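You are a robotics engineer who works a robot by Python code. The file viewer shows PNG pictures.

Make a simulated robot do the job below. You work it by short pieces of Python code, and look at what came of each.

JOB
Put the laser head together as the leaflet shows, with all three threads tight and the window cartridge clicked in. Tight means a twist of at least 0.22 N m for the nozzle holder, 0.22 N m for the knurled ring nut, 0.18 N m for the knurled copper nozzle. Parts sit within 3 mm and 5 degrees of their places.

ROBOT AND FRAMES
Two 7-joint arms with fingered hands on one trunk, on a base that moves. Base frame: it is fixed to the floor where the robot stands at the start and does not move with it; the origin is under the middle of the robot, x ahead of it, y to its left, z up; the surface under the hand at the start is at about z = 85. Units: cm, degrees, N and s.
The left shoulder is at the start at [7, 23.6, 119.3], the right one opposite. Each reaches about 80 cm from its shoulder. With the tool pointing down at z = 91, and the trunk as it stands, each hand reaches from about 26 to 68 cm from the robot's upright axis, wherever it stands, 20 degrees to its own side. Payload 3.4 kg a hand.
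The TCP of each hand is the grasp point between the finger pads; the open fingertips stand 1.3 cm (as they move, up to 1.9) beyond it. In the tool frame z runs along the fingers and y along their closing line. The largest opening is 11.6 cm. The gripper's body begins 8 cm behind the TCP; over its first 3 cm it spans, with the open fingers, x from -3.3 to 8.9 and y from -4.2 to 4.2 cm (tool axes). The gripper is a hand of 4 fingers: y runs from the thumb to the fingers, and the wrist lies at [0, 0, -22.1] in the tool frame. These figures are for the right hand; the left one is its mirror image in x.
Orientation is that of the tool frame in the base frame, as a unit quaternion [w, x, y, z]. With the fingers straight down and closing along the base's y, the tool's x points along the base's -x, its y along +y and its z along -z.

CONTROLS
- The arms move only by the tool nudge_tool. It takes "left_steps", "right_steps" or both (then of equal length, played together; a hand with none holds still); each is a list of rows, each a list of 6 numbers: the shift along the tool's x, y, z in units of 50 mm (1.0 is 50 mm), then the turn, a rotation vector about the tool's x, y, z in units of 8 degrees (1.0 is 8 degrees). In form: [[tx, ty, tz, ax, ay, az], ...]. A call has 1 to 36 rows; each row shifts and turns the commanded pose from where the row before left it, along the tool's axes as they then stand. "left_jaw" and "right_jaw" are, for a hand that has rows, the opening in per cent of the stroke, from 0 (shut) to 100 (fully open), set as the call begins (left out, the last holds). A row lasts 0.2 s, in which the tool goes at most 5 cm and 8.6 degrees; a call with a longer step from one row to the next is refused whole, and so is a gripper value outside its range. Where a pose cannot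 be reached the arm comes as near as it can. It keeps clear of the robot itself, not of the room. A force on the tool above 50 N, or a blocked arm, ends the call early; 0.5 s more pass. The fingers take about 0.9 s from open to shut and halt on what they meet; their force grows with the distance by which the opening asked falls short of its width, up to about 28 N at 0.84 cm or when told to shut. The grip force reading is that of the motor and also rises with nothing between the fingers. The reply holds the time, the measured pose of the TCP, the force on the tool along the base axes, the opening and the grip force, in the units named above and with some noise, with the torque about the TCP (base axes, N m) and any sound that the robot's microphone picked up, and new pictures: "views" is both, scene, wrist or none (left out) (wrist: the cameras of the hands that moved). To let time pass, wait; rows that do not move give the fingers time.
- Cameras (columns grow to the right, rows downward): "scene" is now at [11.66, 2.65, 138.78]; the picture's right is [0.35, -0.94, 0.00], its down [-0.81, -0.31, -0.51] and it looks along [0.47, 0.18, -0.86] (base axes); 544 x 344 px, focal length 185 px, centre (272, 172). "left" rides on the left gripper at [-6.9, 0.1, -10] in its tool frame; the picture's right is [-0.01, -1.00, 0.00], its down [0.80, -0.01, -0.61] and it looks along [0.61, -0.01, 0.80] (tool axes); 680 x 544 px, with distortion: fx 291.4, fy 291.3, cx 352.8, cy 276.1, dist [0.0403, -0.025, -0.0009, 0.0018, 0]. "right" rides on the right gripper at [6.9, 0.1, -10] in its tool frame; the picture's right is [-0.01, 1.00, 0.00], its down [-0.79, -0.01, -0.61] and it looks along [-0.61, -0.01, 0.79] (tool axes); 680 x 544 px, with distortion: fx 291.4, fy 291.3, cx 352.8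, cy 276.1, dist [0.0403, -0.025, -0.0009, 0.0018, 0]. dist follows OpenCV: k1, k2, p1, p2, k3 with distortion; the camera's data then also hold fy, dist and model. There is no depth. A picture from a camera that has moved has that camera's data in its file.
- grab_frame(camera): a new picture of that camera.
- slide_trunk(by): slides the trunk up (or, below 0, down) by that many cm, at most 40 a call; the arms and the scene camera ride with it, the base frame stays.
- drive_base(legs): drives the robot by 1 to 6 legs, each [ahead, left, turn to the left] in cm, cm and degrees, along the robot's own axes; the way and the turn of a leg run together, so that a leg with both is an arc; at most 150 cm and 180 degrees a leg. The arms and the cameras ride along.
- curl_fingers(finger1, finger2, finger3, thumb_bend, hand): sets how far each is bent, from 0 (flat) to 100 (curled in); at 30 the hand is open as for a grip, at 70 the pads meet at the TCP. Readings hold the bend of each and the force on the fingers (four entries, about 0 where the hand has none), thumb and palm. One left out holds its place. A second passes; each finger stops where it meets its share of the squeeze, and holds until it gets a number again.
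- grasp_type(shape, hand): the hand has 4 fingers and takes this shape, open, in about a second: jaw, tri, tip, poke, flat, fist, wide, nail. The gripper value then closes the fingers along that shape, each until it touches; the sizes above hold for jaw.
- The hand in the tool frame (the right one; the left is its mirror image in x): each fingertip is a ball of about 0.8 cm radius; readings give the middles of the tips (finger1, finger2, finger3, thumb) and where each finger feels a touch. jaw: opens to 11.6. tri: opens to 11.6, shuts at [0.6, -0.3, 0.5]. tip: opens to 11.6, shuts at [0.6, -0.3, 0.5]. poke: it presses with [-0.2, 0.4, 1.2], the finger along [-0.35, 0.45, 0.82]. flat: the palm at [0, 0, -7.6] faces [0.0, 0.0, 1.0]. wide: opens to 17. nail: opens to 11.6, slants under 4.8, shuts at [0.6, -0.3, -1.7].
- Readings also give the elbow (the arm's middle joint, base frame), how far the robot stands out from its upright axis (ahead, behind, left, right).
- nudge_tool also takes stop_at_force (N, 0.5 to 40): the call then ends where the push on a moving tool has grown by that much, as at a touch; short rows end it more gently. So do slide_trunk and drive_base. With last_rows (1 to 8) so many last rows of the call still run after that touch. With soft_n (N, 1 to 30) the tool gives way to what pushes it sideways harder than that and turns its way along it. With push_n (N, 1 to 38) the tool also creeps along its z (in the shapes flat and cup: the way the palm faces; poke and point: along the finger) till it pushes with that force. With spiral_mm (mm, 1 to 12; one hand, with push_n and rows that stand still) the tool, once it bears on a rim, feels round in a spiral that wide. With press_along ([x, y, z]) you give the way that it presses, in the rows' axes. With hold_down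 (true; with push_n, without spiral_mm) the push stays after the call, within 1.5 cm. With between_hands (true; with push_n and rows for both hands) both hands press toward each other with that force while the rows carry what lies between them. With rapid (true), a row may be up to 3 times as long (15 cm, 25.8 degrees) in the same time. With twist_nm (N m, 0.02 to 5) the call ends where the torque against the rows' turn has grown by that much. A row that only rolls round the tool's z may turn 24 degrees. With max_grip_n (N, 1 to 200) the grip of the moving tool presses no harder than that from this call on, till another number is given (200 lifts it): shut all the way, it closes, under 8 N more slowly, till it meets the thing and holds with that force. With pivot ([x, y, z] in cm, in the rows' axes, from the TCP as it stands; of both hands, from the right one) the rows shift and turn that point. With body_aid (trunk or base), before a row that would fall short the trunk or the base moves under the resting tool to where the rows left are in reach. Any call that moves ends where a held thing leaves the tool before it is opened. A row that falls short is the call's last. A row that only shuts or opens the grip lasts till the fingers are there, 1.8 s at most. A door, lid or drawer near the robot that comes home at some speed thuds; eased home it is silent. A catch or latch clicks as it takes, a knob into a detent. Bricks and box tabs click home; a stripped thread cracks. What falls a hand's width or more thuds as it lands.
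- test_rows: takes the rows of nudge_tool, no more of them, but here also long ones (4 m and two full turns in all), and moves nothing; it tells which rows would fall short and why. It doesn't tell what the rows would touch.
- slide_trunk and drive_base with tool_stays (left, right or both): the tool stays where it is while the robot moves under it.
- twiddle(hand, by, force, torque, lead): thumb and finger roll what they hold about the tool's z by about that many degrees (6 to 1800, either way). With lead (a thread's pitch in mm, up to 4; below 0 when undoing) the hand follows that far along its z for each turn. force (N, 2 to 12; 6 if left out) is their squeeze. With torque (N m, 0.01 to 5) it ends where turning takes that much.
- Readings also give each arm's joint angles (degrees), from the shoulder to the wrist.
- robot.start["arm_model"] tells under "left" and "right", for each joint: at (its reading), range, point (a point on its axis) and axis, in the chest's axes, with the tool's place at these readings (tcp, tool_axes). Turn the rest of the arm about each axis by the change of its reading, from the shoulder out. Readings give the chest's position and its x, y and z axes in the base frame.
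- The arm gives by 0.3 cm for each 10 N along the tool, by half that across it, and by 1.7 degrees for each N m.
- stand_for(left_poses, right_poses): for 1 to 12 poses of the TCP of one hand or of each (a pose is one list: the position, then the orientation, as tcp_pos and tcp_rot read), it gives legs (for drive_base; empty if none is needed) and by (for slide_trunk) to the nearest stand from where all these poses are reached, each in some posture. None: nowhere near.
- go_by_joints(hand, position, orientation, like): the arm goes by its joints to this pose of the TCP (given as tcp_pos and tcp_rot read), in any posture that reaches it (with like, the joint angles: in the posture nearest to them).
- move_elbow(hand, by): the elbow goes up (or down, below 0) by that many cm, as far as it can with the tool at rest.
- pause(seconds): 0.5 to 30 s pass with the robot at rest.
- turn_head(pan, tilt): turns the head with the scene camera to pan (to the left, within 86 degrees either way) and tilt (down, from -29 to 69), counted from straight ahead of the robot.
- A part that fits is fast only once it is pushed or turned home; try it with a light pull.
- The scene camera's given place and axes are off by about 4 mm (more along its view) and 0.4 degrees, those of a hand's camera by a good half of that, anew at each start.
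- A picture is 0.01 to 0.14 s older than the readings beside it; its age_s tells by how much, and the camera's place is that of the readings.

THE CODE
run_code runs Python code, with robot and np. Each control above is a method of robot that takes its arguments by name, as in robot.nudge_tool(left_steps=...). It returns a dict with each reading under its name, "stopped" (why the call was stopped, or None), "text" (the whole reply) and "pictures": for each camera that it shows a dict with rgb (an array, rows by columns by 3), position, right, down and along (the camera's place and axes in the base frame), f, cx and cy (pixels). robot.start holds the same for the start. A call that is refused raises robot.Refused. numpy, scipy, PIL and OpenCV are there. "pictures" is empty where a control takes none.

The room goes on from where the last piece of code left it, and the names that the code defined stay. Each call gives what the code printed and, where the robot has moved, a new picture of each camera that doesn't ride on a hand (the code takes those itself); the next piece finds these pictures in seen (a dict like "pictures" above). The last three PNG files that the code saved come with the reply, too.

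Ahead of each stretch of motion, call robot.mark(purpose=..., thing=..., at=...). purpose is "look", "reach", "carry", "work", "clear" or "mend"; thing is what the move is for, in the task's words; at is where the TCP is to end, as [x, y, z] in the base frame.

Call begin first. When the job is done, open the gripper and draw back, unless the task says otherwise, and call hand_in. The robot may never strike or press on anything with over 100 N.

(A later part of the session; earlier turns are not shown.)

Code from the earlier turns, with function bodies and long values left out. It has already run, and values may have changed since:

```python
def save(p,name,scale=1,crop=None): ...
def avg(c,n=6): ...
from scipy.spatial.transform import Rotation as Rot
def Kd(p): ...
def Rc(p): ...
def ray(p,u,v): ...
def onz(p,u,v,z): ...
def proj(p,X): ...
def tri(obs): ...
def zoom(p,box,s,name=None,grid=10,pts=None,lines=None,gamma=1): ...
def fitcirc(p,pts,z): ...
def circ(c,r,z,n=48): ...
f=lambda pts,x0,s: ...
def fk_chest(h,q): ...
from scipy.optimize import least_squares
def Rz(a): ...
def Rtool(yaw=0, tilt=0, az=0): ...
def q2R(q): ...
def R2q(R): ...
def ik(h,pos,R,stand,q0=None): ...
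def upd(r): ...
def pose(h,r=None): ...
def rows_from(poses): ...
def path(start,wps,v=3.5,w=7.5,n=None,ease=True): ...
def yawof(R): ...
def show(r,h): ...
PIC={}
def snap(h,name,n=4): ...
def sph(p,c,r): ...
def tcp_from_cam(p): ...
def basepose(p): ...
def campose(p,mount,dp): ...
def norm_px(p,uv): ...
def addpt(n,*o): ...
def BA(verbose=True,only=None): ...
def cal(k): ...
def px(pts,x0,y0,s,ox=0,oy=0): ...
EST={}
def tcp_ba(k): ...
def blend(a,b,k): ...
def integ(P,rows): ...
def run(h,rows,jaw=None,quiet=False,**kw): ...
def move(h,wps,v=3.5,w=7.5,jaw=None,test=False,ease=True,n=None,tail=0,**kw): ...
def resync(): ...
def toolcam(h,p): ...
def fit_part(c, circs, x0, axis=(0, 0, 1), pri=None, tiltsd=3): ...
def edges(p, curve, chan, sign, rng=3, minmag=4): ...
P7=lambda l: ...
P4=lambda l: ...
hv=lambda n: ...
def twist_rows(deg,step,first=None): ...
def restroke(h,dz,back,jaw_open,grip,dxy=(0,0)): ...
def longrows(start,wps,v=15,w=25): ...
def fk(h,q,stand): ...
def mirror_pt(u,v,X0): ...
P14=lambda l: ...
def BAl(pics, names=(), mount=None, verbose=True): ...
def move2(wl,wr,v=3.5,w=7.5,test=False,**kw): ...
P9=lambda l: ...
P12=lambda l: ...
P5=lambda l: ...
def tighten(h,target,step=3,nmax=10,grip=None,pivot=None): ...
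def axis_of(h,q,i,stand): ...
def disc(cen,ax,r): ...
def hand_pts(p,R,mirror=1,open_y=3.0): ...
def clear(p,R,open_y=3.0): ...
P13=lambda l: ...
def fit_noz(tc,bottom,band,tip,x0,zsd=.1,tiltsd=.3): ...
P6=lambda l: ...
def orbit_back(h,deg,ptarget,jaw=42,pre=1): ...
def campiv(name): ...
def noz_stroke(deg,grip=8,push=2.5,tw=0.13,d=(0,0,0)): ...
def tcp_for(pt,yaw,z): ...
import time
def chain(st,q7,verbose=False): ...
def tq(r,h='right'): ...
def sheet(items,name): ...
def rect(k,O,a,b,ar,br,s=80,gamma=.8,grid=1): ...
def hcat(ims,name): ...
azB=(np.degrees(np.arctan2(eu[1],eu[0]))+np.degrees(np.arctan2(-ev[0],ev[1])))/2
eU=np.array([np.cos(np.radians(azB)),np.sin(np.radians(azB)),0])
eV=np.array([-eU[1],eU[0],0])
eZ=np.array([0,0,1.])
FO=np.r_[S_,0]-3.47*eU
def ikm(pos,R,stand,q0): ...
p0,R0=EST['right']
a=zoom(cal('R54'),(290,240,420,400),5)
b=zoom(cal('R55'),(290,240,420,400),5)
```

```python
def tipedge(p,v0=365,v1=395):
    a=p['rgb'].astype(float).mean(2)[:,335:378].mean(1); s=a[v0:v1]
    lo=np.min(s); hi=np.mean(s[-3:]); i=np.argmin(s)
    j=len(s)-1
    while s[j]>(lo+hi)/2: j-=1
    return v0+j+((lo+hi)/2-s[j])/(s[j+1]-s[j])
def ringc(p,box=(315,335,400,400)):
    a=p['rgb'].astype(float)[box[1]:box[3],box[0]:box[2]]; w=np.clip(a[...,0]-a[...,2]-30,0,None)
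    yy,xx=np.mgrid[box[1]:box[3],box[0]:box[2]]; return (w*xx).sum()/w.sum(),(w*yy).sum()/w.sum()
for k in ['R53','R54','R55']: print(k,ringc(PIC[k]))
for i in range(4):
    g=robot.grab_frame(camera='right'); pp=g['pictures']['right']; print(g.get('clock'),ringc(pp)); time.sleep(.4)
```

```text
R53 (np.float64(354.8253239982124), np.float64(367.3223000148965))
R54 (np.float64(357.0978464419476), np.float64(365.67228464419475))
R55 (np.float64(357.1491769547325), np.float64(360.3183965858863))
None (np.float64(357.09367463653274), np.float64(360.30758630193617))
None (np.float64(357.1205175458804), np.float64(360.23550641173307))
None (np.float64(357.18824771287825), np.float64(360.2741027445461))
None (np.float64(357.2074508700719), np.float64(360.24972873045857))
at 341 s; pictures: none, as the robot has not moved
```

```python
from scipy.ndimage import map_coordinates, gaussian_filter
def edge_find(img,uv,nrm,L=3.0,sign=None):
    # strongest colour step along the normal; returns signed offsets (px) and strength
    t=np.arange(-L,L+1e-6,.1); P=uv[:,None,:]+t[None,:,None]*nrm[:,None,:]
    S=np.stack([map_coordinates(img[...,c],[P[...,1],P[...,0]],order=3,mode='nearest') for c in range(img.shape[2])],-1)
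    G=np.gradient(S,axis=1); G=gaussian_filter(G,(0,3,0))
    g=np.linalg.norm(G,axis=2) if sign is None else G.sum(2)*sign
    i=g.argmax(1); return t[i],g.max(1)*10
def seg(a,b,n): return np.linspace(a,b,n)
def cart_edges(m):
    th=np.linspace(0,2*np.pi,40,endpoint=False); E={}
    E['ro']=(np.c_[m['ro']*np.cos(th),m['ro']*np.sin(th),0*th],np.c_[np.cos(th),np.sin(th),0*th])
    def L(k,a,b,n,nr): E[k]=(seg(np.array(a,float),np.array(b,float),n),np.tile(np.array(nr,float),(n,1)))
    L('sl',(-3.0,m['hw'],0),(1.5,m['hw'],0),14,(0,1,0)); L('sr',(-3.0,-m['hw'],0),(1.5,-m['hw'],0),14,(0,-1,0))
    L('fr',(m['uf'],-1.75,0),(m['uf'],-1.1,0),6,(1,0,0)); L('fl',(m['uf'],1.75,0),(m['uf'],1.1,0),6,(1,0,0))
    L('ff',(m['ufl'],-1.6,0),(m['ufl'],1.6,0),12,(1,0,0))
    L('tb',(m['ut'],-.9,-1.2),(m['ut'],.9,-1.2),8,(-1,0,0))
    L('tf',(m['utf'],-.8,0),(m['utf'],.8,0),6,(1,0,0))
    return E
def measure(cam,E,T,L=2.0):
    img=cam['rgb'].astype(float); obs={}
    for k,(X,N) in E.items():
        Xw=X@T[1].T+T[0]; uv=proj(cam,Xw)
        tg=np.cross([0,0,1.],N) if abs(N[0,2])<.5 else np.tile([0,1.,0],(len(X),1))
        d=proj(cam,Xw+1e-3*tg@T[1].T)-uv; d/=np.linalg.norm(d,axis=1)[:,None]; n=np.c_[-d[:,1],d[:,0]]
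        o,g=edge_find(img,uv,n,L); obs[k]=(uv+o[:,None]*n,n,g)
    return obs
def eres(cam,E,T,obs):
    return np.concatenate([((proj(cam,X@T[1].T+T[0])-obs[k][0])*obs[k][1]).sum(1) for k,(X,N) in E.items()])
m0=dict(ro=1.79,hw=2.19,uf=2.05,ufl=-3.57,ut=-6.47,utf=-4.33)
keys=list(m0)
# model from the three pictures on the table
def Tof(x): return (np.array([x[0],x[1],86.2]),Rz(x[2]))
pics=['R52','R53','R54']; cams=[cal(k) for k in pics]
x=np.r_[[m0[k] for k in keys],[37.93,1.97,35.8],[37.95,2.03,35.8],[37.95,2.03,35.8],[0,0,0]]
def Tk(x,i): T=Tof(x[6+3*i:9+3*i]); return (T[0]+[0,0,x[15+i]],T[1])
# start values from the ring's middle
for i,c in enumerate(cams):
    a=c['rgb'].astype(float); w=(a[...,0]-a[...,2]>45)&(a[...,0]>110); w[:260]=0; w[:,:300]=0; w[:,410:]=0
    P=np.array([onz(c,u,v,86.2)[:2] for v,u in np.argwhere(w)]); x[6+3*i:8+3*i]=(P.max(0)+P.min(0))/2
for it in range(3):
    m=dict(zip(keys,x[:6])); OB=[measure(c,cart_edges(m),Tk(x,i),2.0 if it==0 else 1.2) for i,c in enumerate(cams)]
    def res(x):
        E=cart_edges(dict(zip(keys,x[:6]))); return np.r_[np.concatenate([eres(c,E,Tk(x,i),OB[i]) for i,c in enumerate(cams)])/.25,x[15:]/.07]
    s=least_squares(res,x,loss='soft_l1'); x=s.x
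print(dict(zip(keys,x[:6].round(3))),x[6:15].reshape(3,3),x[15:],np.std(s.fun)*.25)
CM=dict(zip(keys,x[:6]))
for i,k in enumerate(pics):
    pc,Rc_=tcp_from_cam(PIC[k]); T=Tk(x,i); print(k,'in tool',Rc_.T@(T[0]-pc),'tcp z',pc[2]-x[15+i])
pc,Rc_=tcp_from_cam(PIC['R54']); T=Tk(x,2); T54=(Rc_.T@(T[0]-pc),Rc_.T@T[1]); print(T54)
```

```text
{'ro': np.float64(1.785), 'hw': np.float64(2.219), 'uf': np.float64(1.985), 'ufl': np.float64(-3.631), 'ut': np.float64(-6.584), 'utf': np.float64(-4.236)} [[37.95  1.96 35.89]
 [38.01  2.01 35.7 ]
 [38.09  2.03 35.9 ]] [-0.01 -0.01  0.02] 0.16570894516237236
R52 in tool [-7.32  0.09  4.33] tcp z 90.56192935288253
R53 in tool [-7.18 -0.12  0.22] tcp z 86.4363017357025
R54 in tool [-7.22  0.04  0.24] tcp z 86.4650555553803
(array([-7.22,  0.04,  0.24]), array([[-1.,  0.,  0.],
       [ 0.,  1.,  0.],
       [-0.,  0., -1.]]))
at 341 s; pictures: none, as the robot has not moved
```

```python
def tcam(k):
    c=cal(k); pc,Rc_=tcp_from_cam(PIC[k]); 
    return toolcam('right',PIC[k])
PIN=np.array([-1.9,0,0.42])
def Tcart(y):
    Rr=Rot.from_rotvec(np.radians(y[3:])).as_matrix()
    return (PIN+y[:3]+Rr@(T54[0]-PIN),Rr@T54[1])
def fit_cart(k,y0,skip=(),L0=2.5,verbose=True):
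    c=tcam(k); E={a:b for a,b in cart_edges(CM).items() if a not in skip}; y=np.array(y0,float)
    for it in range(4):
        ob=measure(c,E,Tcart(y),L0 if it==0 else 1.3)
        s=least_squares(lambda y:np.r_[eres(c,E,Tcart(y),ob)/.2,y[:3]/.05,y[3]/1.],y,loss='soft_l1'); y=s.x
    T=Tcart(y)
    if verbose: print(k,'y',y.round(3).tolist(),'rms',np.std(s.fun[:-4])*.2,'front mid',T[0]+T[1]@[CM['uf'],0,-.6],'axis',T[1][:,0].round(4).tolist())
    return y
y54=fit_cart('R54',np.zeros(6))
for sg in [1,-1]:
    T=Tcart([0,0,0,0,4*sg,0]); print(sg,T[0])
```

```text
R54 y [0.061, -0.088, -0.044, -0.167, 0.119, -0.037] rms 0.21256867873156457 front mid [-9.14 -0.04  0.81] axis [-1.0, 0.0048, -0.001]
1 [-7.22  0.04  0.61]
-1 [-7.19  0.04 -0.13]
at 341 s; pictures: none, as the robot has not moved
```

```python
T54=Tcart(y54); print(T54[0])
snap('right','R55b',8)
y55=fit_cart('R55',[0,0,0,0,4.2,0]); y55=fit_cart('R55b',y55)
c=tcam('R55b'); T=Tcart(y55)
zoom(c,(290,240,420,400),6,'a.png',pts=np.vstack([proj(c,X@T[1].T+T[0]) for X,N in cart_edges(CM).values()]))
def hand_for(y,ufront,dv=0,zmid=91.78,daz=0,dpitch=0):
    # TCP pose with the tray level, its front edge ufront cm past the face
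    T=Tcart(y); Rw=Rz(azB+daz)@Rot.from_rotvec([0,np.radians(dpitch),0]).as_matrix()
    fm=FO+ufront*eU+dv*eV+zmid*eZ; ow=fm-Rw@np.array([CM['uf'],0,-.6])
    R=Rw@T[1].T; return ow-R@T[0],R
pre=hand_for(y55,-1.2); fin=hand_for(y55,5.6); print(pre[0],yawof(pre[1]),pre[1][:,2],fin[0])
p0,R0=EST['right']
w1=hand_for(y55,-2.6,dv=-8,zmid=91.7,daz=6)
rows=path((p0,R0),[(w1[0],w1[1]),pre],v=2.6,w=5)
print(len(rows),robot.test_rows(right_steps=rows+rows_from([pre,hand_for(y55,2),fin]))['text'])
P=(p0,R0)
for rw in rows:
    P=integ(P,[rw]); cs=np.array([P[0]+P[1]@(T[0]+T[1]@[2.0,s,-1.2]) for s in (-2.2,2.2)])
    print(P[0],np.round((cs-FO)@eU,1),np.round((cs-FO)@eV,1),cs[0,2].round(1))
```

```text
[-7.16 -0.05  0.21]
R55 y [-0.012, -0.012, 0.002, -0.166, 4.016, -0.057] rms 0.14399778707123162 front mid [-9.11 -0.04  1.32] axis [-0.9976, 0.0059, 0.0691]
R55b y [-0.013, -0.014, 0.002, -0.257, 4.042, -0.071] rms 0.1390083620134408 front mid [-9.11 -0.04  1.32] axis [-0.9976, 0.0062, 0.0695]
[27.37 21.36 92.46] 9.194035279882094 [ 0.07  0.01 -1.  ] [34.07 22.49 92.46]
12 every row is in reach
right fingertips at the last pose, as now bent (base frame): [[32.2, 22.7, 92.0], [35.7, 24.3, 92.3], [36.3, 21.0, 92.3], [32.4, 21.7, 92.1]]
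[31.73 -1.12 88.85] [-0.6 -2.5] [-21. -17.] 86.9
[30.8   0.68 89.64] [-1.1 -2.8] [-19.5 -15.5] 87.8
[29.81  2.83 90.47] [-1.7 -3.1] [-17.7 -13.6] 88.7
[28.95  5.02 91.19] [-2.1 -3.3] [-16.  -11.7] 89.6
[28.27  7.25 91.77] [-2.4 -3.4] [-14.2  -9.9] 90.3
[27.78  9.51 92.17] [-2.5 -3.2] [-12.4  -8. ] 90.8
[27.53 11.79 92.37] [-2.4 -2.9] [-10.6  -6.2] 91.1
[27.46 14.11 92.41] [-2.1 -2.5] [-8.6 -4.2] 91.1
[27.41 16.49 92.44] [-1.8 -2.1] [-6.5 -2.1] 91.2
[27.38 18.91 92.46] [-1.5 -1.6] [-4.4  0. ] 91.2
[27.37 20.62 92.46] [-1.3 -1.3] [-2.9  1.5] 91.2
[27.37 21.36 92.46] [-1.2 -1.2] [-2.2  2.2] 91.2
at 347 s; pictures: scene, a.png
```

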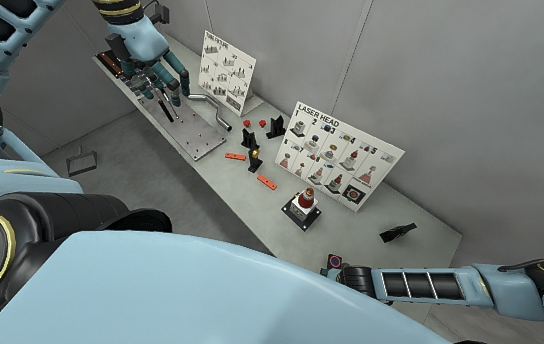

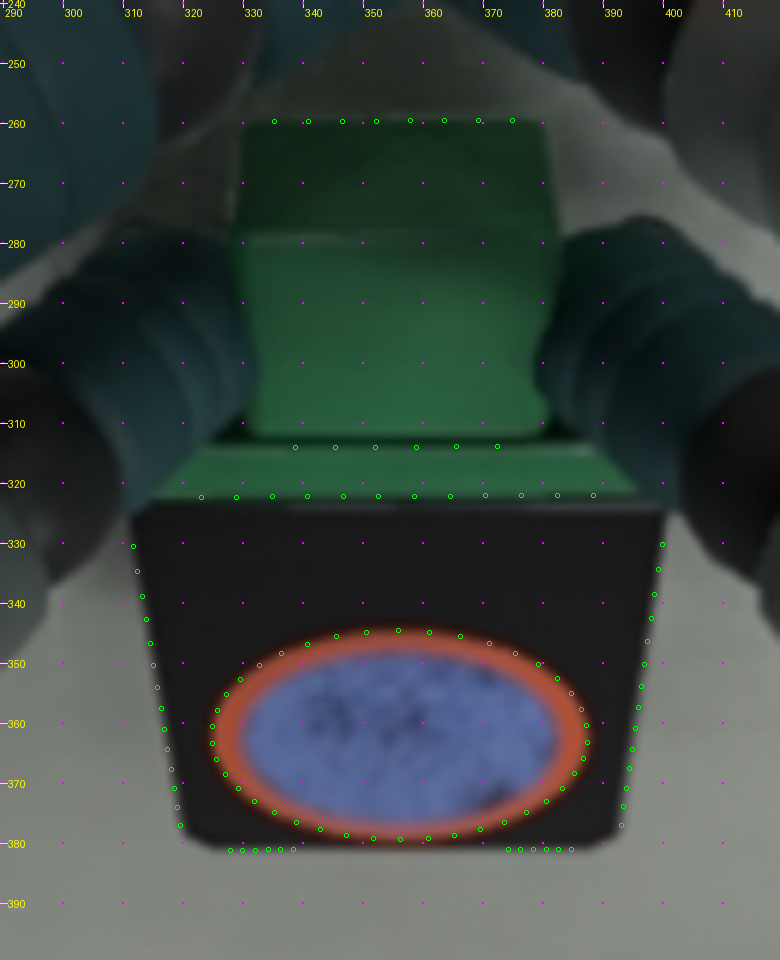

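```python
r=run('right',rows)
p=snap('right','R56',8); save(p,'a.png',1.5)
y56=fit_cart('R56',y55)
print(tcp_from_cam(p)[0],tcp_ba('R56')[0])
hcat([rect('R56',FO,-eV,eZ,(-4.5,4.5),(86,98),90)],'b.png')
zoom(cal('R56'),(280,340,440,470),7,'c.png',gamma=.8)
```

```text
t 352.6 stopped: None | pos [27.45 21.29 92.58] yaw 9.2 z [0.07, 0.008, -0.998] F [-0.8, 0.1, -0.1] M [0.04, 0.03, -0.01] gap 0.65 grip 20.2
   tips [[1.86, 0.47, 0.4], [-1.85, 1.6, 0.37], [-1.84, -1.81, 0.43], [1.84, -0.53, 0.3]] ff [0.1, 17.1, 17.1, 0.1, 0.0, 0.0] q [53.7, 5.4, -107.4, 95.4, -132.7, 78.7, -143.9]
    right_touch : [None, [-1.92, 1.02, 0.46], [-1.83, -1.25, 0.44], None]
    right joints allow a turn about the tool's z of : [340.0, -40.0]
   est [27.39 21.34 92.5 ] pred [27.37 21.36 92.46]
R56 y [-0.343, -0.098, 0.479, -1.816, 4.231, -1.178] rms 0.7968090166749074 front mid [-9.43  0.03  1.82] axis [-0.997, 0.0265, 0.0723]
[27.32 21.27 92.6 ] [27.39 21.28 92.59]
at 355 s; pictures: scene, a.png, b.png, c.png
```

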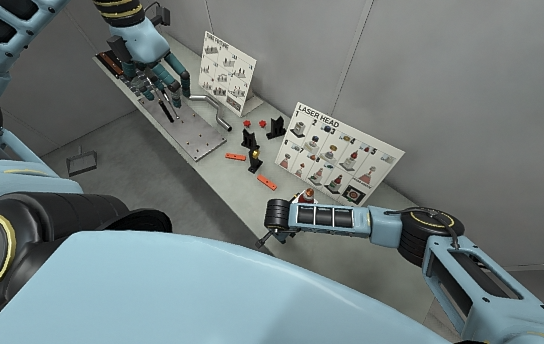

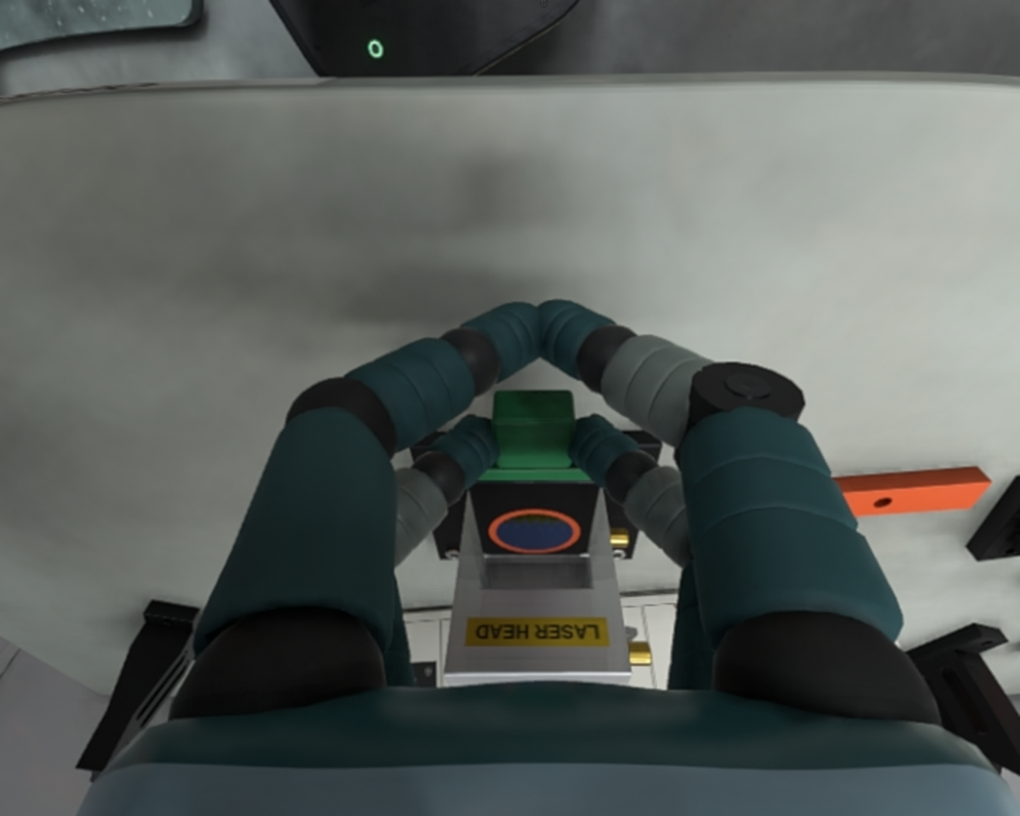

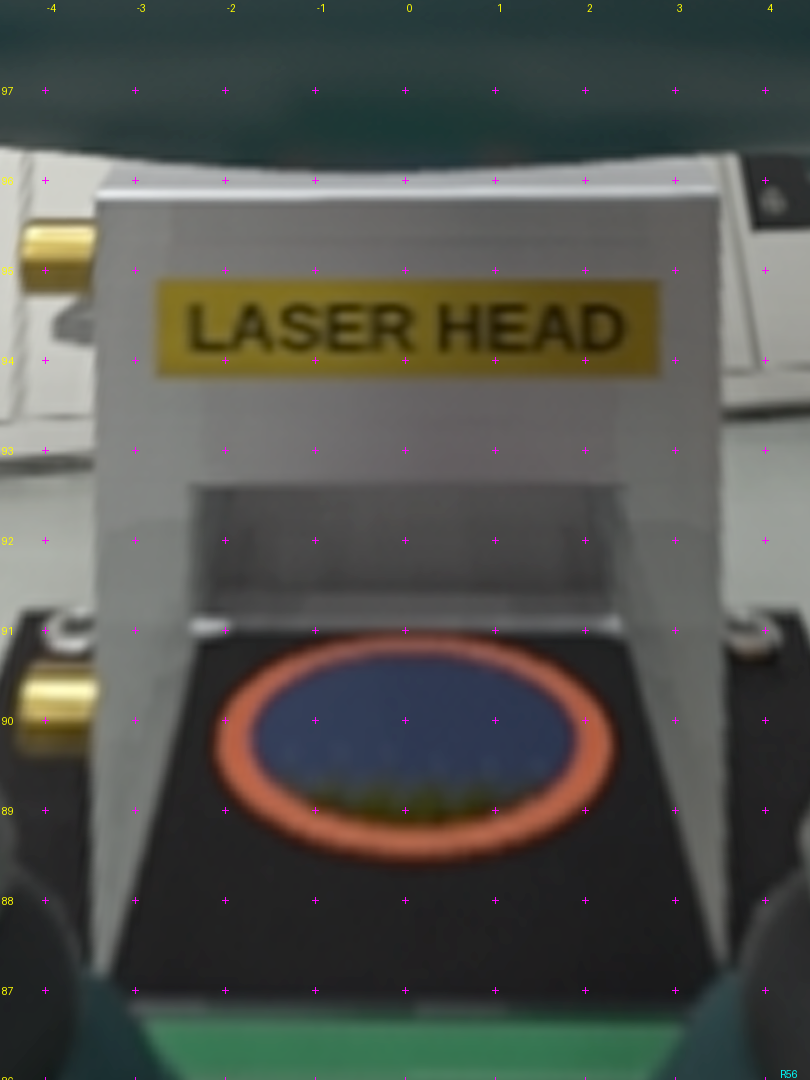

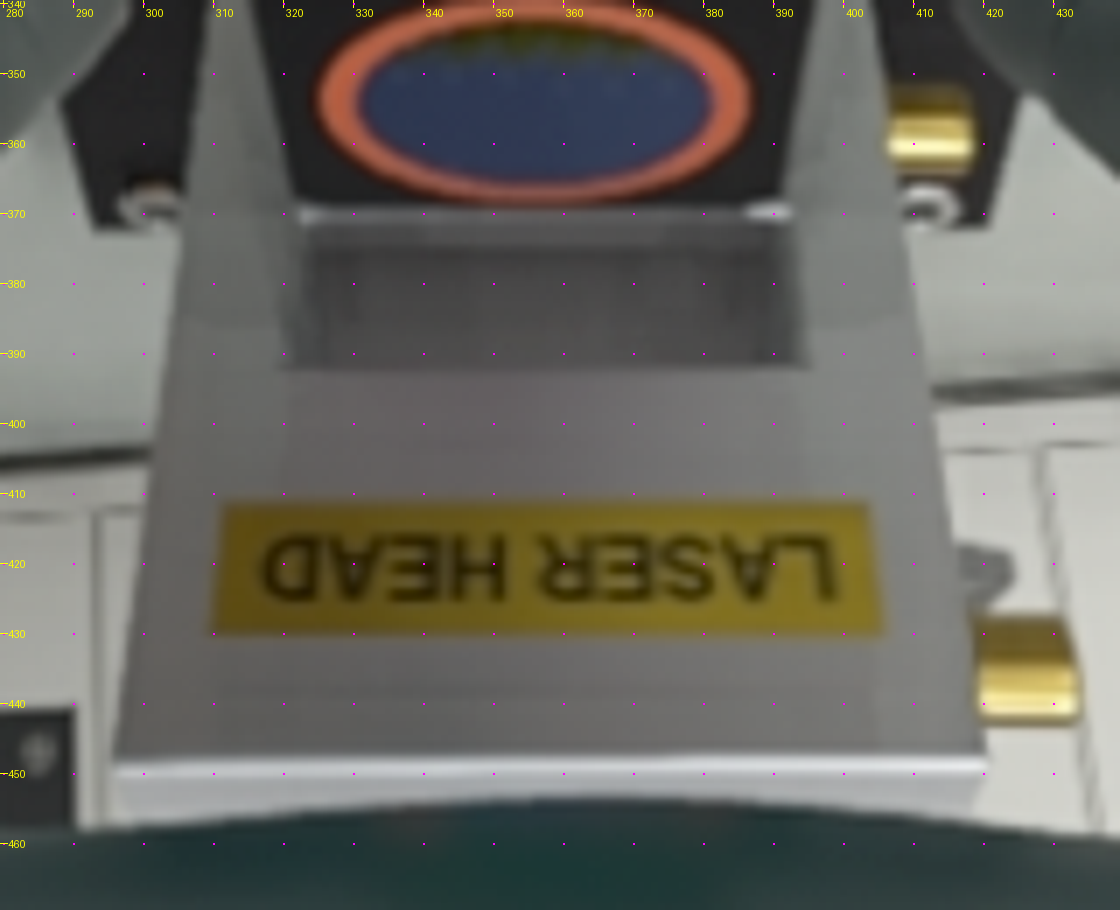

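```python
def fit_cart2(k,y0,skip=()):
    # start from the ring's place in the picture
    c=tcam(k); y=np.array(y0,float)
    a=c['rgb'].astype(float); w=(a[...,0]-a[...,2]>45)&(a[...,0]-a[...,1]>35)&(a[...,0]>110); w[:320]=0; w[400:]=0; w[:,:310]=0; w[:,400:]=0
    vv=np.argwhere(w)[:,0]; vmin=np.percentile(vv,.5)
    best=min(np.arange(-5,25,.1),key=lambda t:abs(proj(c,(lambda T:T[0]+T[1]@[-1.75,0,0])(Tcart([*y[:4],t,y[5]])))[0,1]-vmin))
    y[4]=best
    return fit_cart(k,y,skip)
y56=fit_cart2('R56',y55)
c=tcam('R56'); T=Tcart(y56)
zoom(c,(290,240,420,400),6,'a.png',pts=np.vstack([proj(c,X@T[1].T+T[0]) for X,N in cart_edges(CM).values()]),gamma=.7)
for i in range(3):
    g=robot.grab_frame(camera='right'); print(ringc(g['pictures']['right'],(315,325,400,400))); time.sleep(.5)
print(ringc(PIC['R56'],(315,325,400,400)))
```

```text
R56 y [-0.053, -0.024, 0.045, -0.439, 10.084, -0.066] rms 0.28027995078003354 front mid [-9.01 -0.04  2.12] axis [-0.9847, 0.0066, 0.1741]
(np.float64(356.0044392611264), np.float64(350.15601369399195))
(np.float64(356.0178039359941), np.float64(350.23737355159096))
(np.float64(355.9768880093296), np.float64(350.25013252288227))
(np.float64(355.9944237245175), np.float64(350.1887605460405))
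at 358 s; pictures: a.png
```

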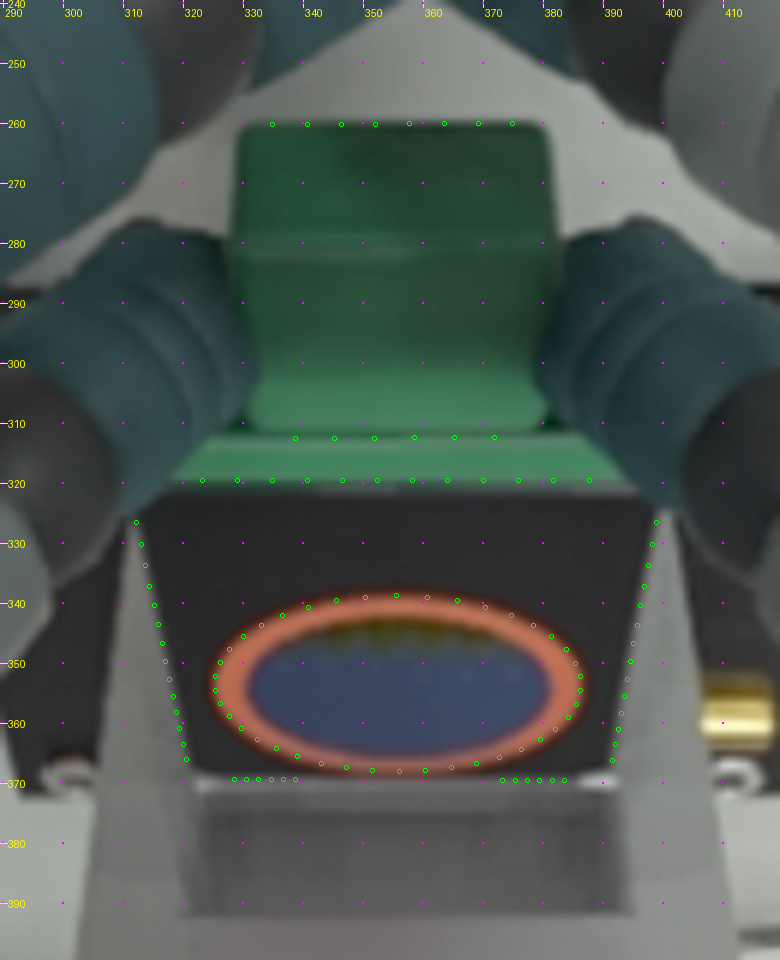

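```python
r=run('right',[[0]*6,[0]*6],jaw=0,max_grip_n=28)
snap('right','R57',6); y57=fit_cart2('R57',y56)
print(tcp_ba('R57')[0],tcp_ba('R56')[0])
hcat([rect('R57',FO,-eV,eZ,(-4.5,4.5),(88,97),90)],'b.png')
```

```text
t 360.9 stopped: None | pos [27.44 21.28 92.58] yaw 9.2 z [0.07, 0.008, -0.998] F [-0.5, 0.6, -0.3] M [0.0, 0.03, -0.01] gap 0.66 grip 27.4
   tips [[1.86, 0.47, 0.4], [-1.85, 1.6, 0.37], [-1.84, -1.81, 0.43], [1.79, -0.4, 0.31]] ff [0.0, 24.5, 24.4, 0.0, 0.0, 0.0] q [53.7, 5.4, -107.4, 95.4, -132.7, 78.7, -143.9]
    left_mean force : [-0.36, 0.23, -0.09]
    right_mean force : [-0.09, 0.5, -0.76]
    right_touch : [None, [-1.87, 1.08, 0.45], [-1.83, -1.3, 0.33], None]
    right joints allow a turn about the tool's z of : [340.0, -40.0]
   est [27.41 21.32 92.52] pred [27.39 21.34 92.5 ]
R57 y [-0.063, -0.032, 0.048, -0.298, 10.076, -0.106] rms 0.4060669739634989 front mid [-9.02 -0.05  2.12] axis [-0.9847, 0.0071, 0.174]
[27.38 21.27 92.59] [27.39 21.28 92.59]
at 363 s; pictures: scene, b.png
```

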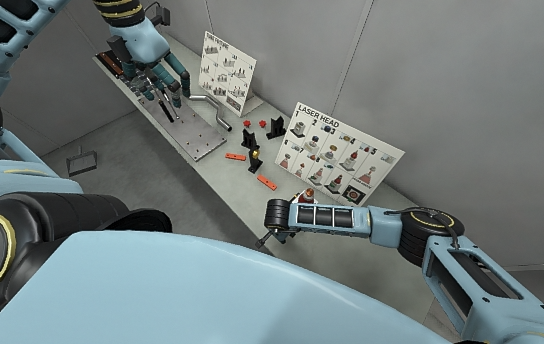

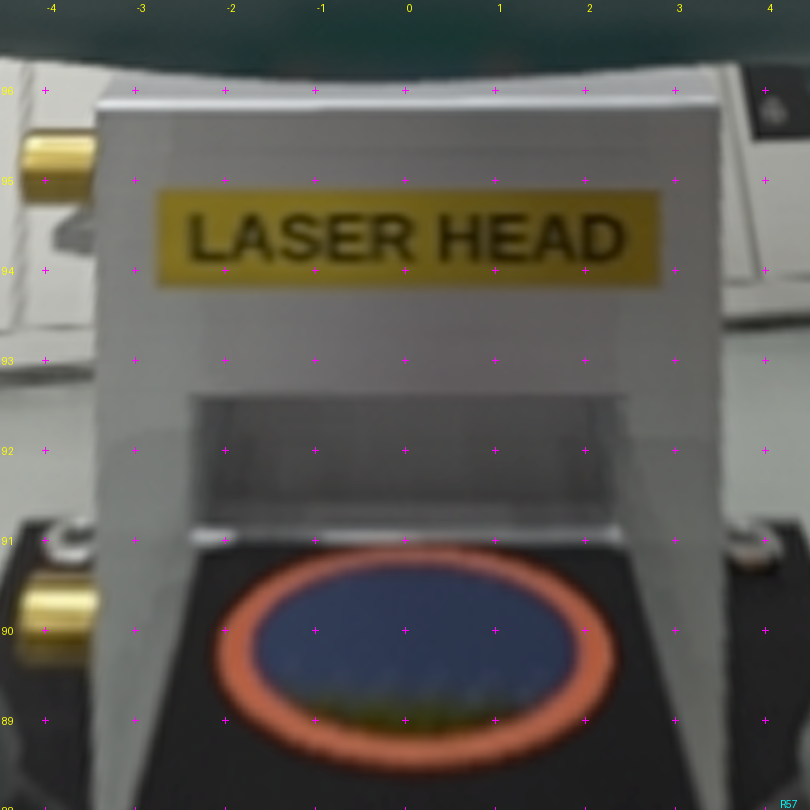

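```python
def rel_goal(k,goal):
    # goal is in the frame of picture k; give it in the frame of EST
    pb,Rb=tcp_ba(k); p0,R0=EST['right']
    return p0+(goal[0]-pb), goal[1]@Rb.T@R0
yy=(y56+y57)/2; yy[3]=-0.3
g=hand_for(yy,-0.4,dv=-0.02,zmid=91.84); fin=hand_for(yy,5.6,dv=-0.02,zmid=91.82)
print(g[0],g[1][:,2],yawof(g[1]),fin[0])
G=rel_goal('R57',g)
rows=path(EST['right'],[G],v=0.3,w=1.5)
t=robot.test_rows(right_steps=rows+rows_from([g,hand_for(yy,2.6,zmid=91.82),fin])); print(len(rows),t['text'])
if 'every row' in t['text']:
    r=run('right',rows)
    snap('right','R58',8); y58=fit_cart2('R58',yy)
    pb,Rb=tcp_ba('R58'); T=Tcart(y58); fm=pb+Rb@(T[0]+T[1]@[CM['uf'],0,-.6])
    print('front mid u,v,z',(fm-FO)@eU,(fm-FO)@eV,fm[2],'axis',Rb@T[1][:,0],'lat',Rb@T[1][:,1])
    hcat([rect('R58',FO,-eV,eZ,(-4.5,4.5),(88,97),90)],'b.png')
    c=tcam('R58'); zoom(c,(290,300,420,440),7,'a.png',pts=np.vstack([proj(c,X@T[1].T+T[0]) for X,N in cart_edges(CM).values()]),gamma=.7)
```

```text
[28.09 21.48 92.35] [ 0.17  0.02 -0.98] 9.202438901231933 [34.   22.47 92.33]
6 every row is in reach
right fingertips at the last pose, as now bent (base frame): [[32.1, 22.7, 91.5], [35.7, 24.4, 92.2], [36.2, 21.1, 92.2], [32.4, 21.9, 91.7]]
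t 366.2 stopped: None | pos [28.14 21.47 92.39] yaw 9.3 z [0.171, 0.018, -0.985] F [0.2, 0.6, -0.4] M [-0.02, 0.04, -0.01] gap 0.66 grip 28.2
   tips [[1.86, 0.47, 0.4], [-1.85, 1.6, 0.37], [-1.84, -1.81, 0.43], [1.79, -0.4, 0.31]] ff [0.0, 24.3, 24.4, 0.1, 0.0, 0.1] q [54.0, 2.8, -109.8, 94.2, -136.5, 81.6, -140.6]
    right_touch : [None, [-1.89, 1.13, 0.4], [-1.98, -1.26, 0.34], None]
    right joints allow a turn about the tool's z of : [330.0, -50.0]
   est [28.12 21.51 92.32] pred [28.11 21.52 92.29]
R58 y [-0.06, -0.038, 0.049, -0.491, 10.162, -0.131] rms 0.24334816735760878 front mid [-9.02 -0.05  2.13] axis [-0.9845, 0.0078, 0.1754]
front mid u,v,z -0.4394776662975851 -0.006152069617705261 91.78798991461193 axis [ 0.99  0.17 -0.01] lat [-0.17  0.99 -0.  ]
at 368 s; pictures: scene, b.png, a.png
```

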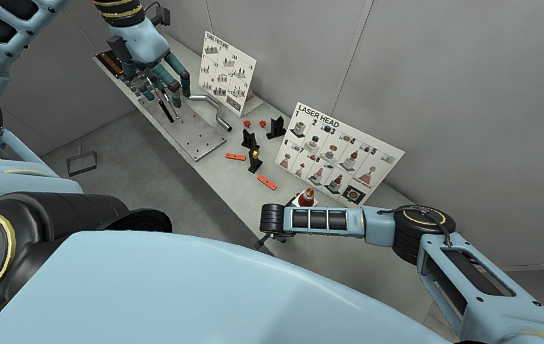

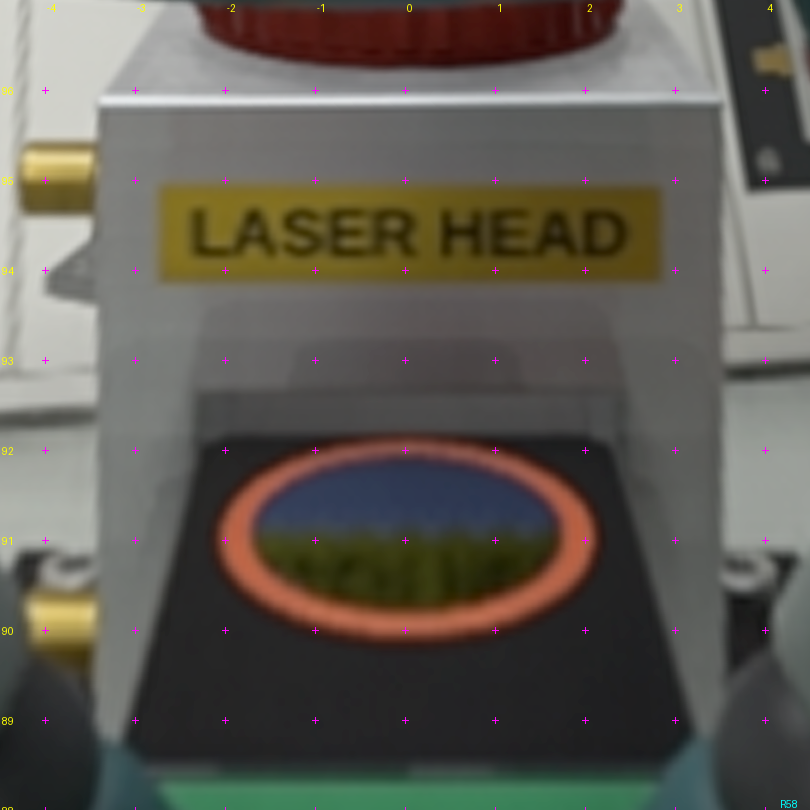

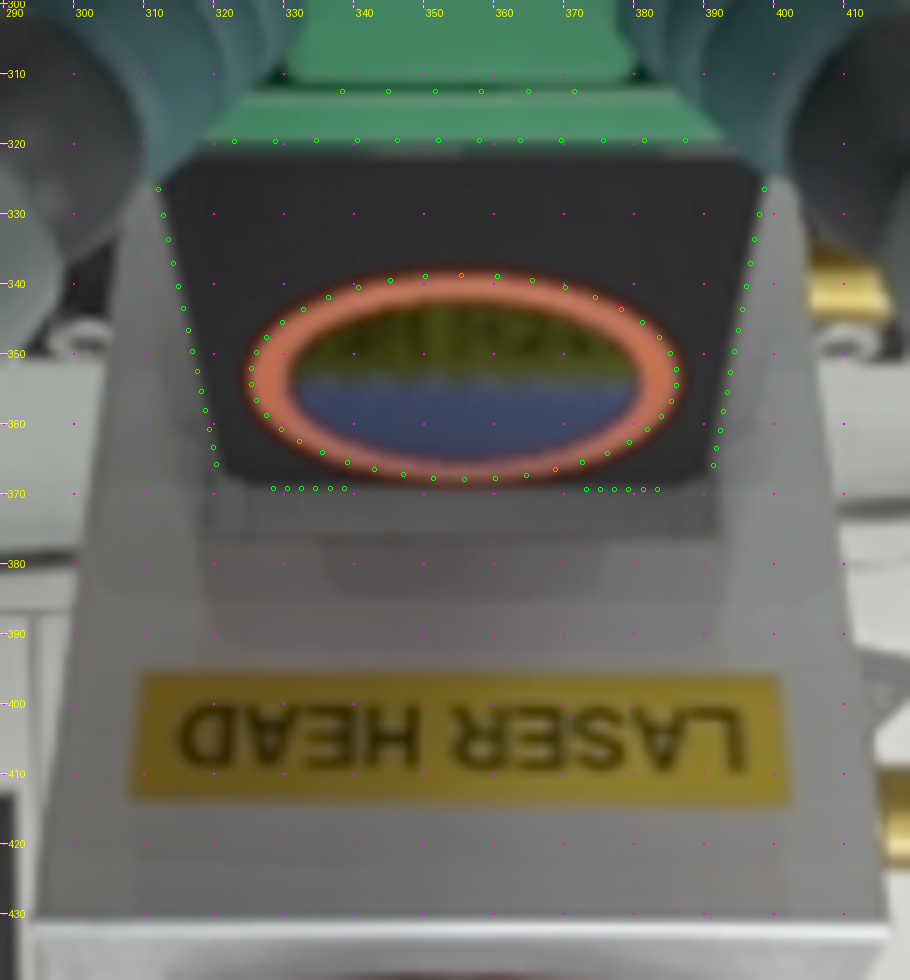

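```python
robot.mark(purpose='work',thing='window cartridge',at=[34.0,22.45,92.4])
yy=y58.copy(); yy[3]=-0.35
H=lambda u: hand_for(yy,u,dv=-0.055,zmid=91.86)
G=[rel_goal('R58',H(u)) for u in (-0.2,0.1,0.5,1.0,1.6,2.2,2.8,3.4,4.0,4.5)]
rows=rows_from([EST['right']]+G)
r=run('right',rows,stop_at_force=5)
print(r['text'])
snap('right','R59',6)
pb,Rb=tcp_ba('R59'); T=Tcart(yy); fm=pb+Rb@(T[0]+T[1]@[CM['uf'],0,-.6]); print('front mid u,v,z',(fm-FO)@eU,(fm-FO)@eV,fm[2])
c=tcam('R59'); zoom(c,(260,230,450,440),5,'a.png',pts=np.vstack([proj(c,X@T[1].T+T[0]) for X,N in cart_edges(CM).values()]),gamma=.7)
```

```text
t 371.3 stopped: stopped in row 10 (right hand): the force on the tool changed by as much as was asked; the commanded pose now lies on the row's line, as far along as the tool got | pos [31.77 21.97 92.39] yaw 9.2 z [0.172, 0.024, -0.985] F [-0.2, 0.8, -1.5] M [0.0, 0.03, 0.03] gap 0.66 grip 28.1
   tips [[1.86, 0.47, 0.4], [-1.85, 1.6, 0.37], [-1.84, -1.81, 0.43], [1.79, -0.4, 0.31]] ff [0.1, 24.7, 24.2, 0.1, 0.1, 0.1] q [56.7, 6.0, -109.2, 93.4, -134.8, 78.7, -144.3]
    right_touch : [None, [-1.89, 1.09, 0.35], [-1.95, -1.33, 0.38], None]
    right joints allow a turn about the tool's z of : [340.0, -50.0]
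    stopped in row 10 (right hand) : the force on the tool changed by as much as was asked; the commanded pose now lies on the row's line, as far along as the tool got
   est [31.77 21.97 92.39] pred [32.99 22.3  92.34]
clock: 371.3
left_tcp_pos: [18.19, 53.1, 133.92]
left_tcp_rot: [0.0, -0.3, 0.954, -0.001]
left_ft_force: [0.0, 0.0, -0.6]
left_moment: [0.02, 0.01, 0.01]
left_finger_gap: 5.25
left_grip_force: 0.1
left_shape: tri
left_bend: [52.0, 52.0, 52.0, 52.0]
left_finger forces: [0.1, 0.0, 0.0, 0.0, 0.1, 0.0]
left_fingertips: [[-1.84, 3.35, 0.39], [1.89, 3.41, 0.48], [1.86, -3.51, 0.59], [-1.74, -3.45, 0.49]]
left_joint angles: [113.0, 82.2, -85.0, 115.1, -74.5, 113.4, -52.7]
left_elbow: [-9.68, 51.2, 143.52]
right_tcp_pos: [31.77, 21.97, 92.39]
right_tcp_rot: [0.087, -0.08, 0.993, 0.005]
right_ft_force: [-0.2, 0.8, -1.5]
right_moment: [0.0, 0.03, 0.03]
right_finger_gap: 0.66
right_grip_force: 28.1
right_shape: jaw
right_bend: [71.0, 65.0, 64.0, 73.0]
right_finger forces: [0.1, 24.7, 24.2, 0.1, 0.1, 0.1]
right_fingertips: [[1.86, 0.47, 0.4], [-1.85, 1.6, 0.37], [-1.84, -1.81, 0.43], [1.79, -0.4, 0.31]]
right_touch: [-, [-1.89, 1.09, 0.35], [-1.95, -1.33, 0.38], -]
right_joint angles: [56.7, 6.0, -109.2, 93.4, -134.8, 78.7, -144.3]
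right_elbow: [45.37, -1.06, 124.83]
right joints allow a turn about the tool's z of: [340.0, -50.0]
trunk travel left (down, up): [-91.4, 2.6]
robot x, y, heading: [8.04, 2.28, 34.0]
stands out: [46.7, 26.3, 56.9, 29.9]
chest position: [7.97, 2.51, 140.72]
chest axes: [[0.8302, 0.5575, -0.0031], [-0.5575, 0.8302, -0.0012], [0.0019, 0.0028, 1.0]]
head pan, tilt: [20.7, 59.3]
stopped in row 10 (right hand): the force on the tool changed by as much as was asked; the commanded pose now lies on the row's line, as far along as the tool got
front mid u,v,z 3.273962806880474 -0.09142084426846646 91.82082374182902
at 373 s; pictures: scene, a.png
```

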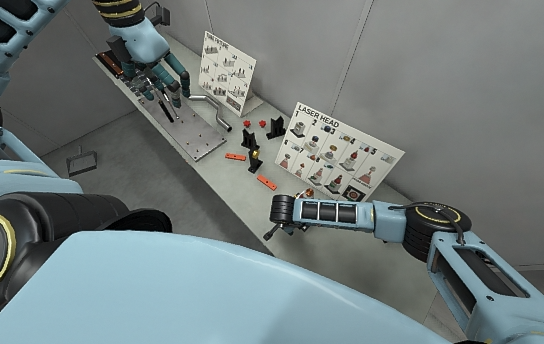

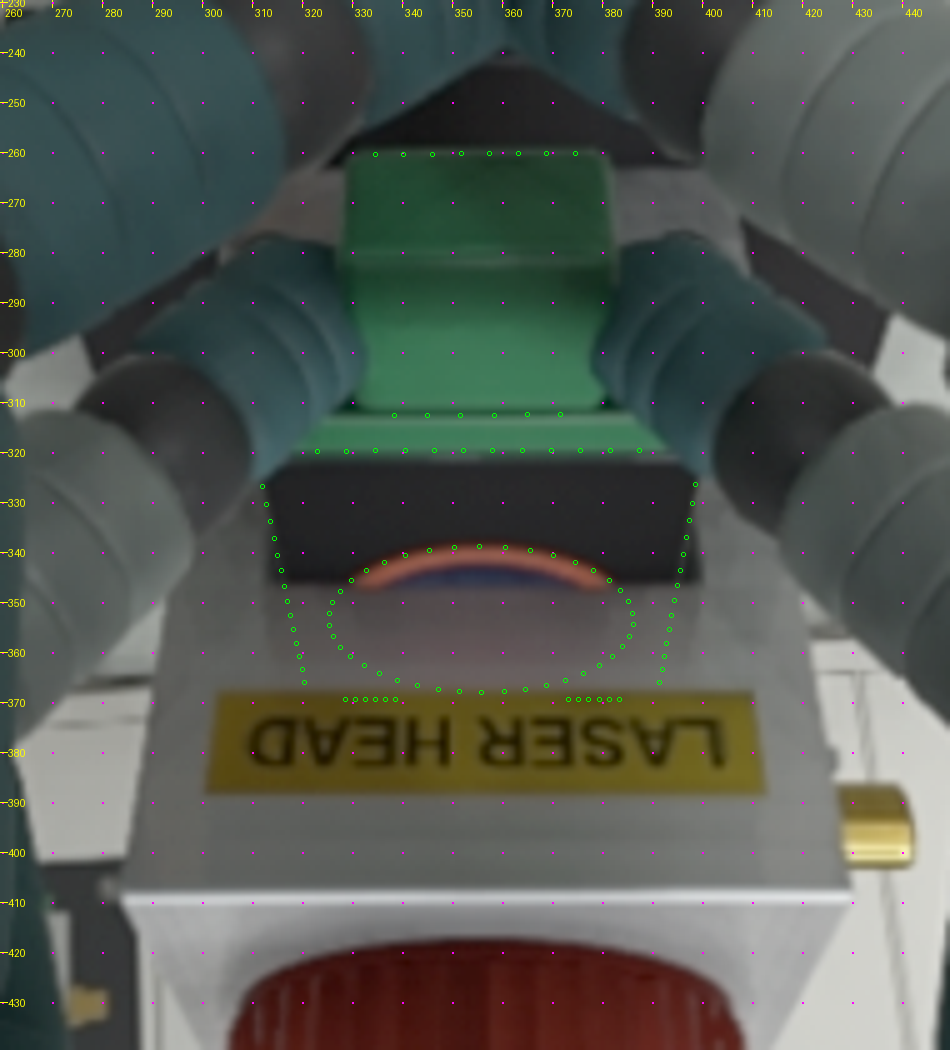

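```python
y59=fit_cart('R59',yy,skip=('ro','fr','fl','sl','sr'))
pb,Rb=tcp_ba('R59'); T=Tcart(yy); ax=Rb@T[1][:,0]; print('az',np.degrees(np.arctan2(ax[1],ax[0])),'pitch',np.degrees(ax[2]),'roll',np.degrees((Rb@T[1][:,1])[2]))
hcat([rect('R59',FO,-eV,eZ,(-4.5,4.5),(88,97),90,gamma=.6),rect('R59',FO+92.42*eZ,-eV,eU,(-4.5,4.5),(-6,3),90,gamma=.6)],'b.png')
```

```text
R59 y [0.12, 0.0, -0.137, 0.03, 10.223, 0.331] rms 0.1738284755767835 front mid [-8.84 -0.08  1.95] axis [-0.9843, -0.001, 0.1765]
az 9.654073684077995 pitch -0.10606816811143874 roll 0.12599549091085116
at 373 s; pictures: b.png
```

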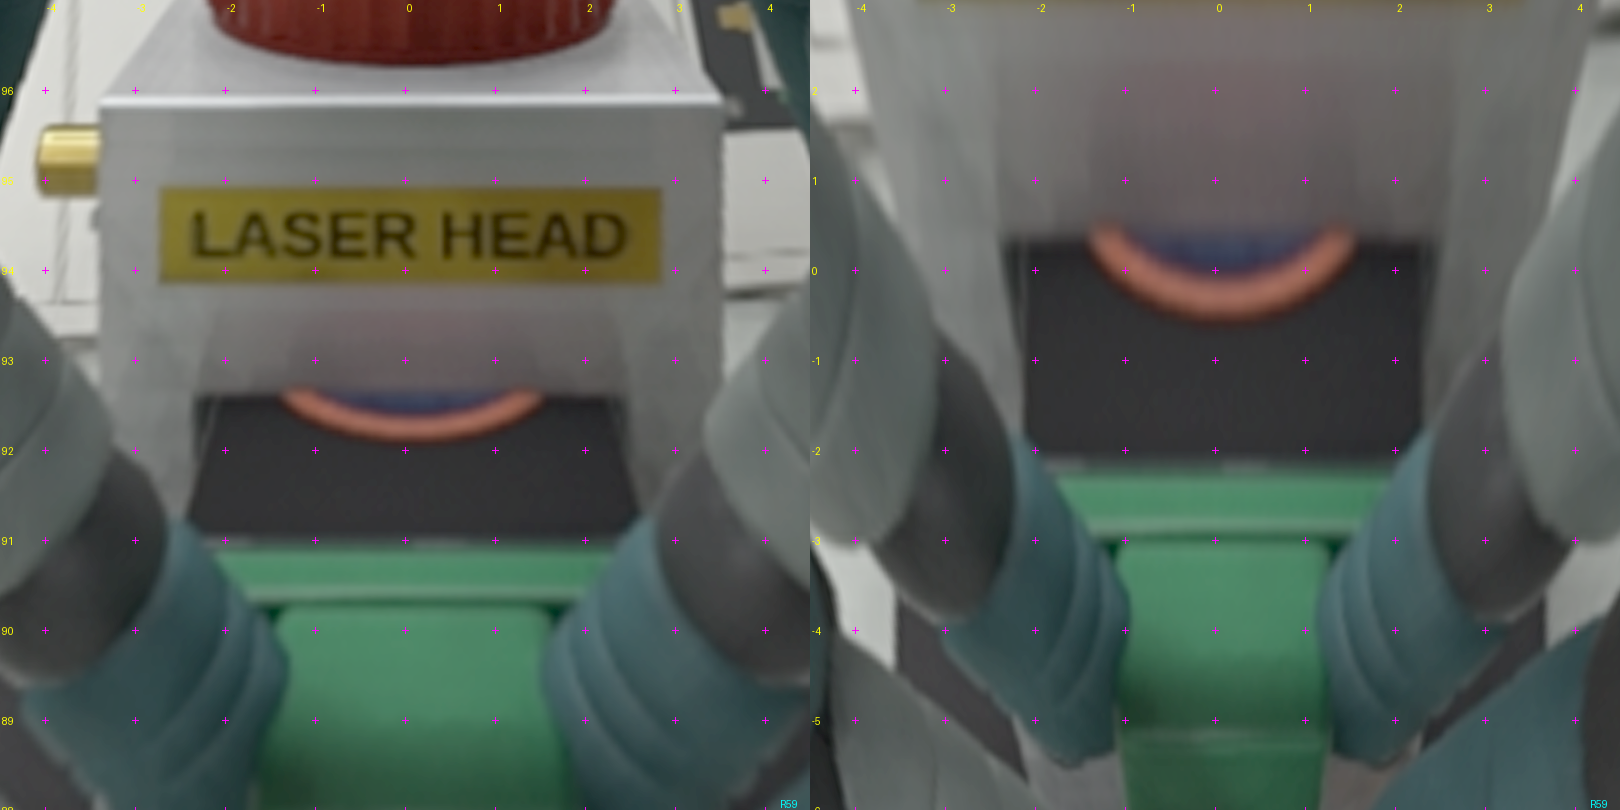

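```python
def push(dist,step=0.15,F=12,dv=0,dz=0,**kw):
    n=int(np.ceil(abs(dist)/step)); s=EST['right'][1].T@(eU*dist+eV*dv+eZ*dz)/n/5
    r=run('right',[[*s,0,0,0]]*n,stop_at_force=F,quiet=True,**kw); show(r,'right'); return r
def where(k):
    snap('right',k,6); pb,Rb=tcp_ba(k); T=Tcart(yy); fm=pb+Rb@(T[0]+T[1]@[CM['uf'],0,-.6]); print('front mid u,v,z',(fm-FO)@eU,(fm-FO)@eV,fm[2])
    hcat([rect(k,FO,-eV,eZ,(-4.5,4.5),(88,97),80,gamma=.6),rect(k,FO+92.42*eZ,-eV,eU,(-4.5,4.5),(-6,3),80,gamma=.6)],'b.png')
r=push(2.45,dv=0.03,dz=0.0)
print([l for l in r['text'].split('\n') if 'sound' in l or 'click' in l or 'hear' in l])
where('R60')
```

```text
t 378.9 stopped: None | pos [33.72 22.44 92.3 ] yaw 9.3 z [0.172, 0.024, -0.985] F [-8.0, -1.8, -0.4] M [-0.04, 0.03, 0.0] gap 0.66 grip 27.3
   tips [[1.86, 0.47, 0.4], [-1.85, 1.6, 0.37], [-1.84, -1.81, 0.43], [1.79, -0.4, 0.31]] ff [0.1, 24.7, 24.8, 0.0, 0.1, 0.0] q [58.0, 7.5, -108.7, 91.9, -133.2, 76.7, -147.4]
    right_touch : [None, [-1.86, 1.13, 0.41], [-1.88, -1.26, 0.37], None]
    right joints allow a turn about the tool's z of : [340.0, -40.0]
[]
front mid u,v,z 5.237753653940205 0.009983317087365546 91.78163526024927
at 381 s; pictures: scene, b.png
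```

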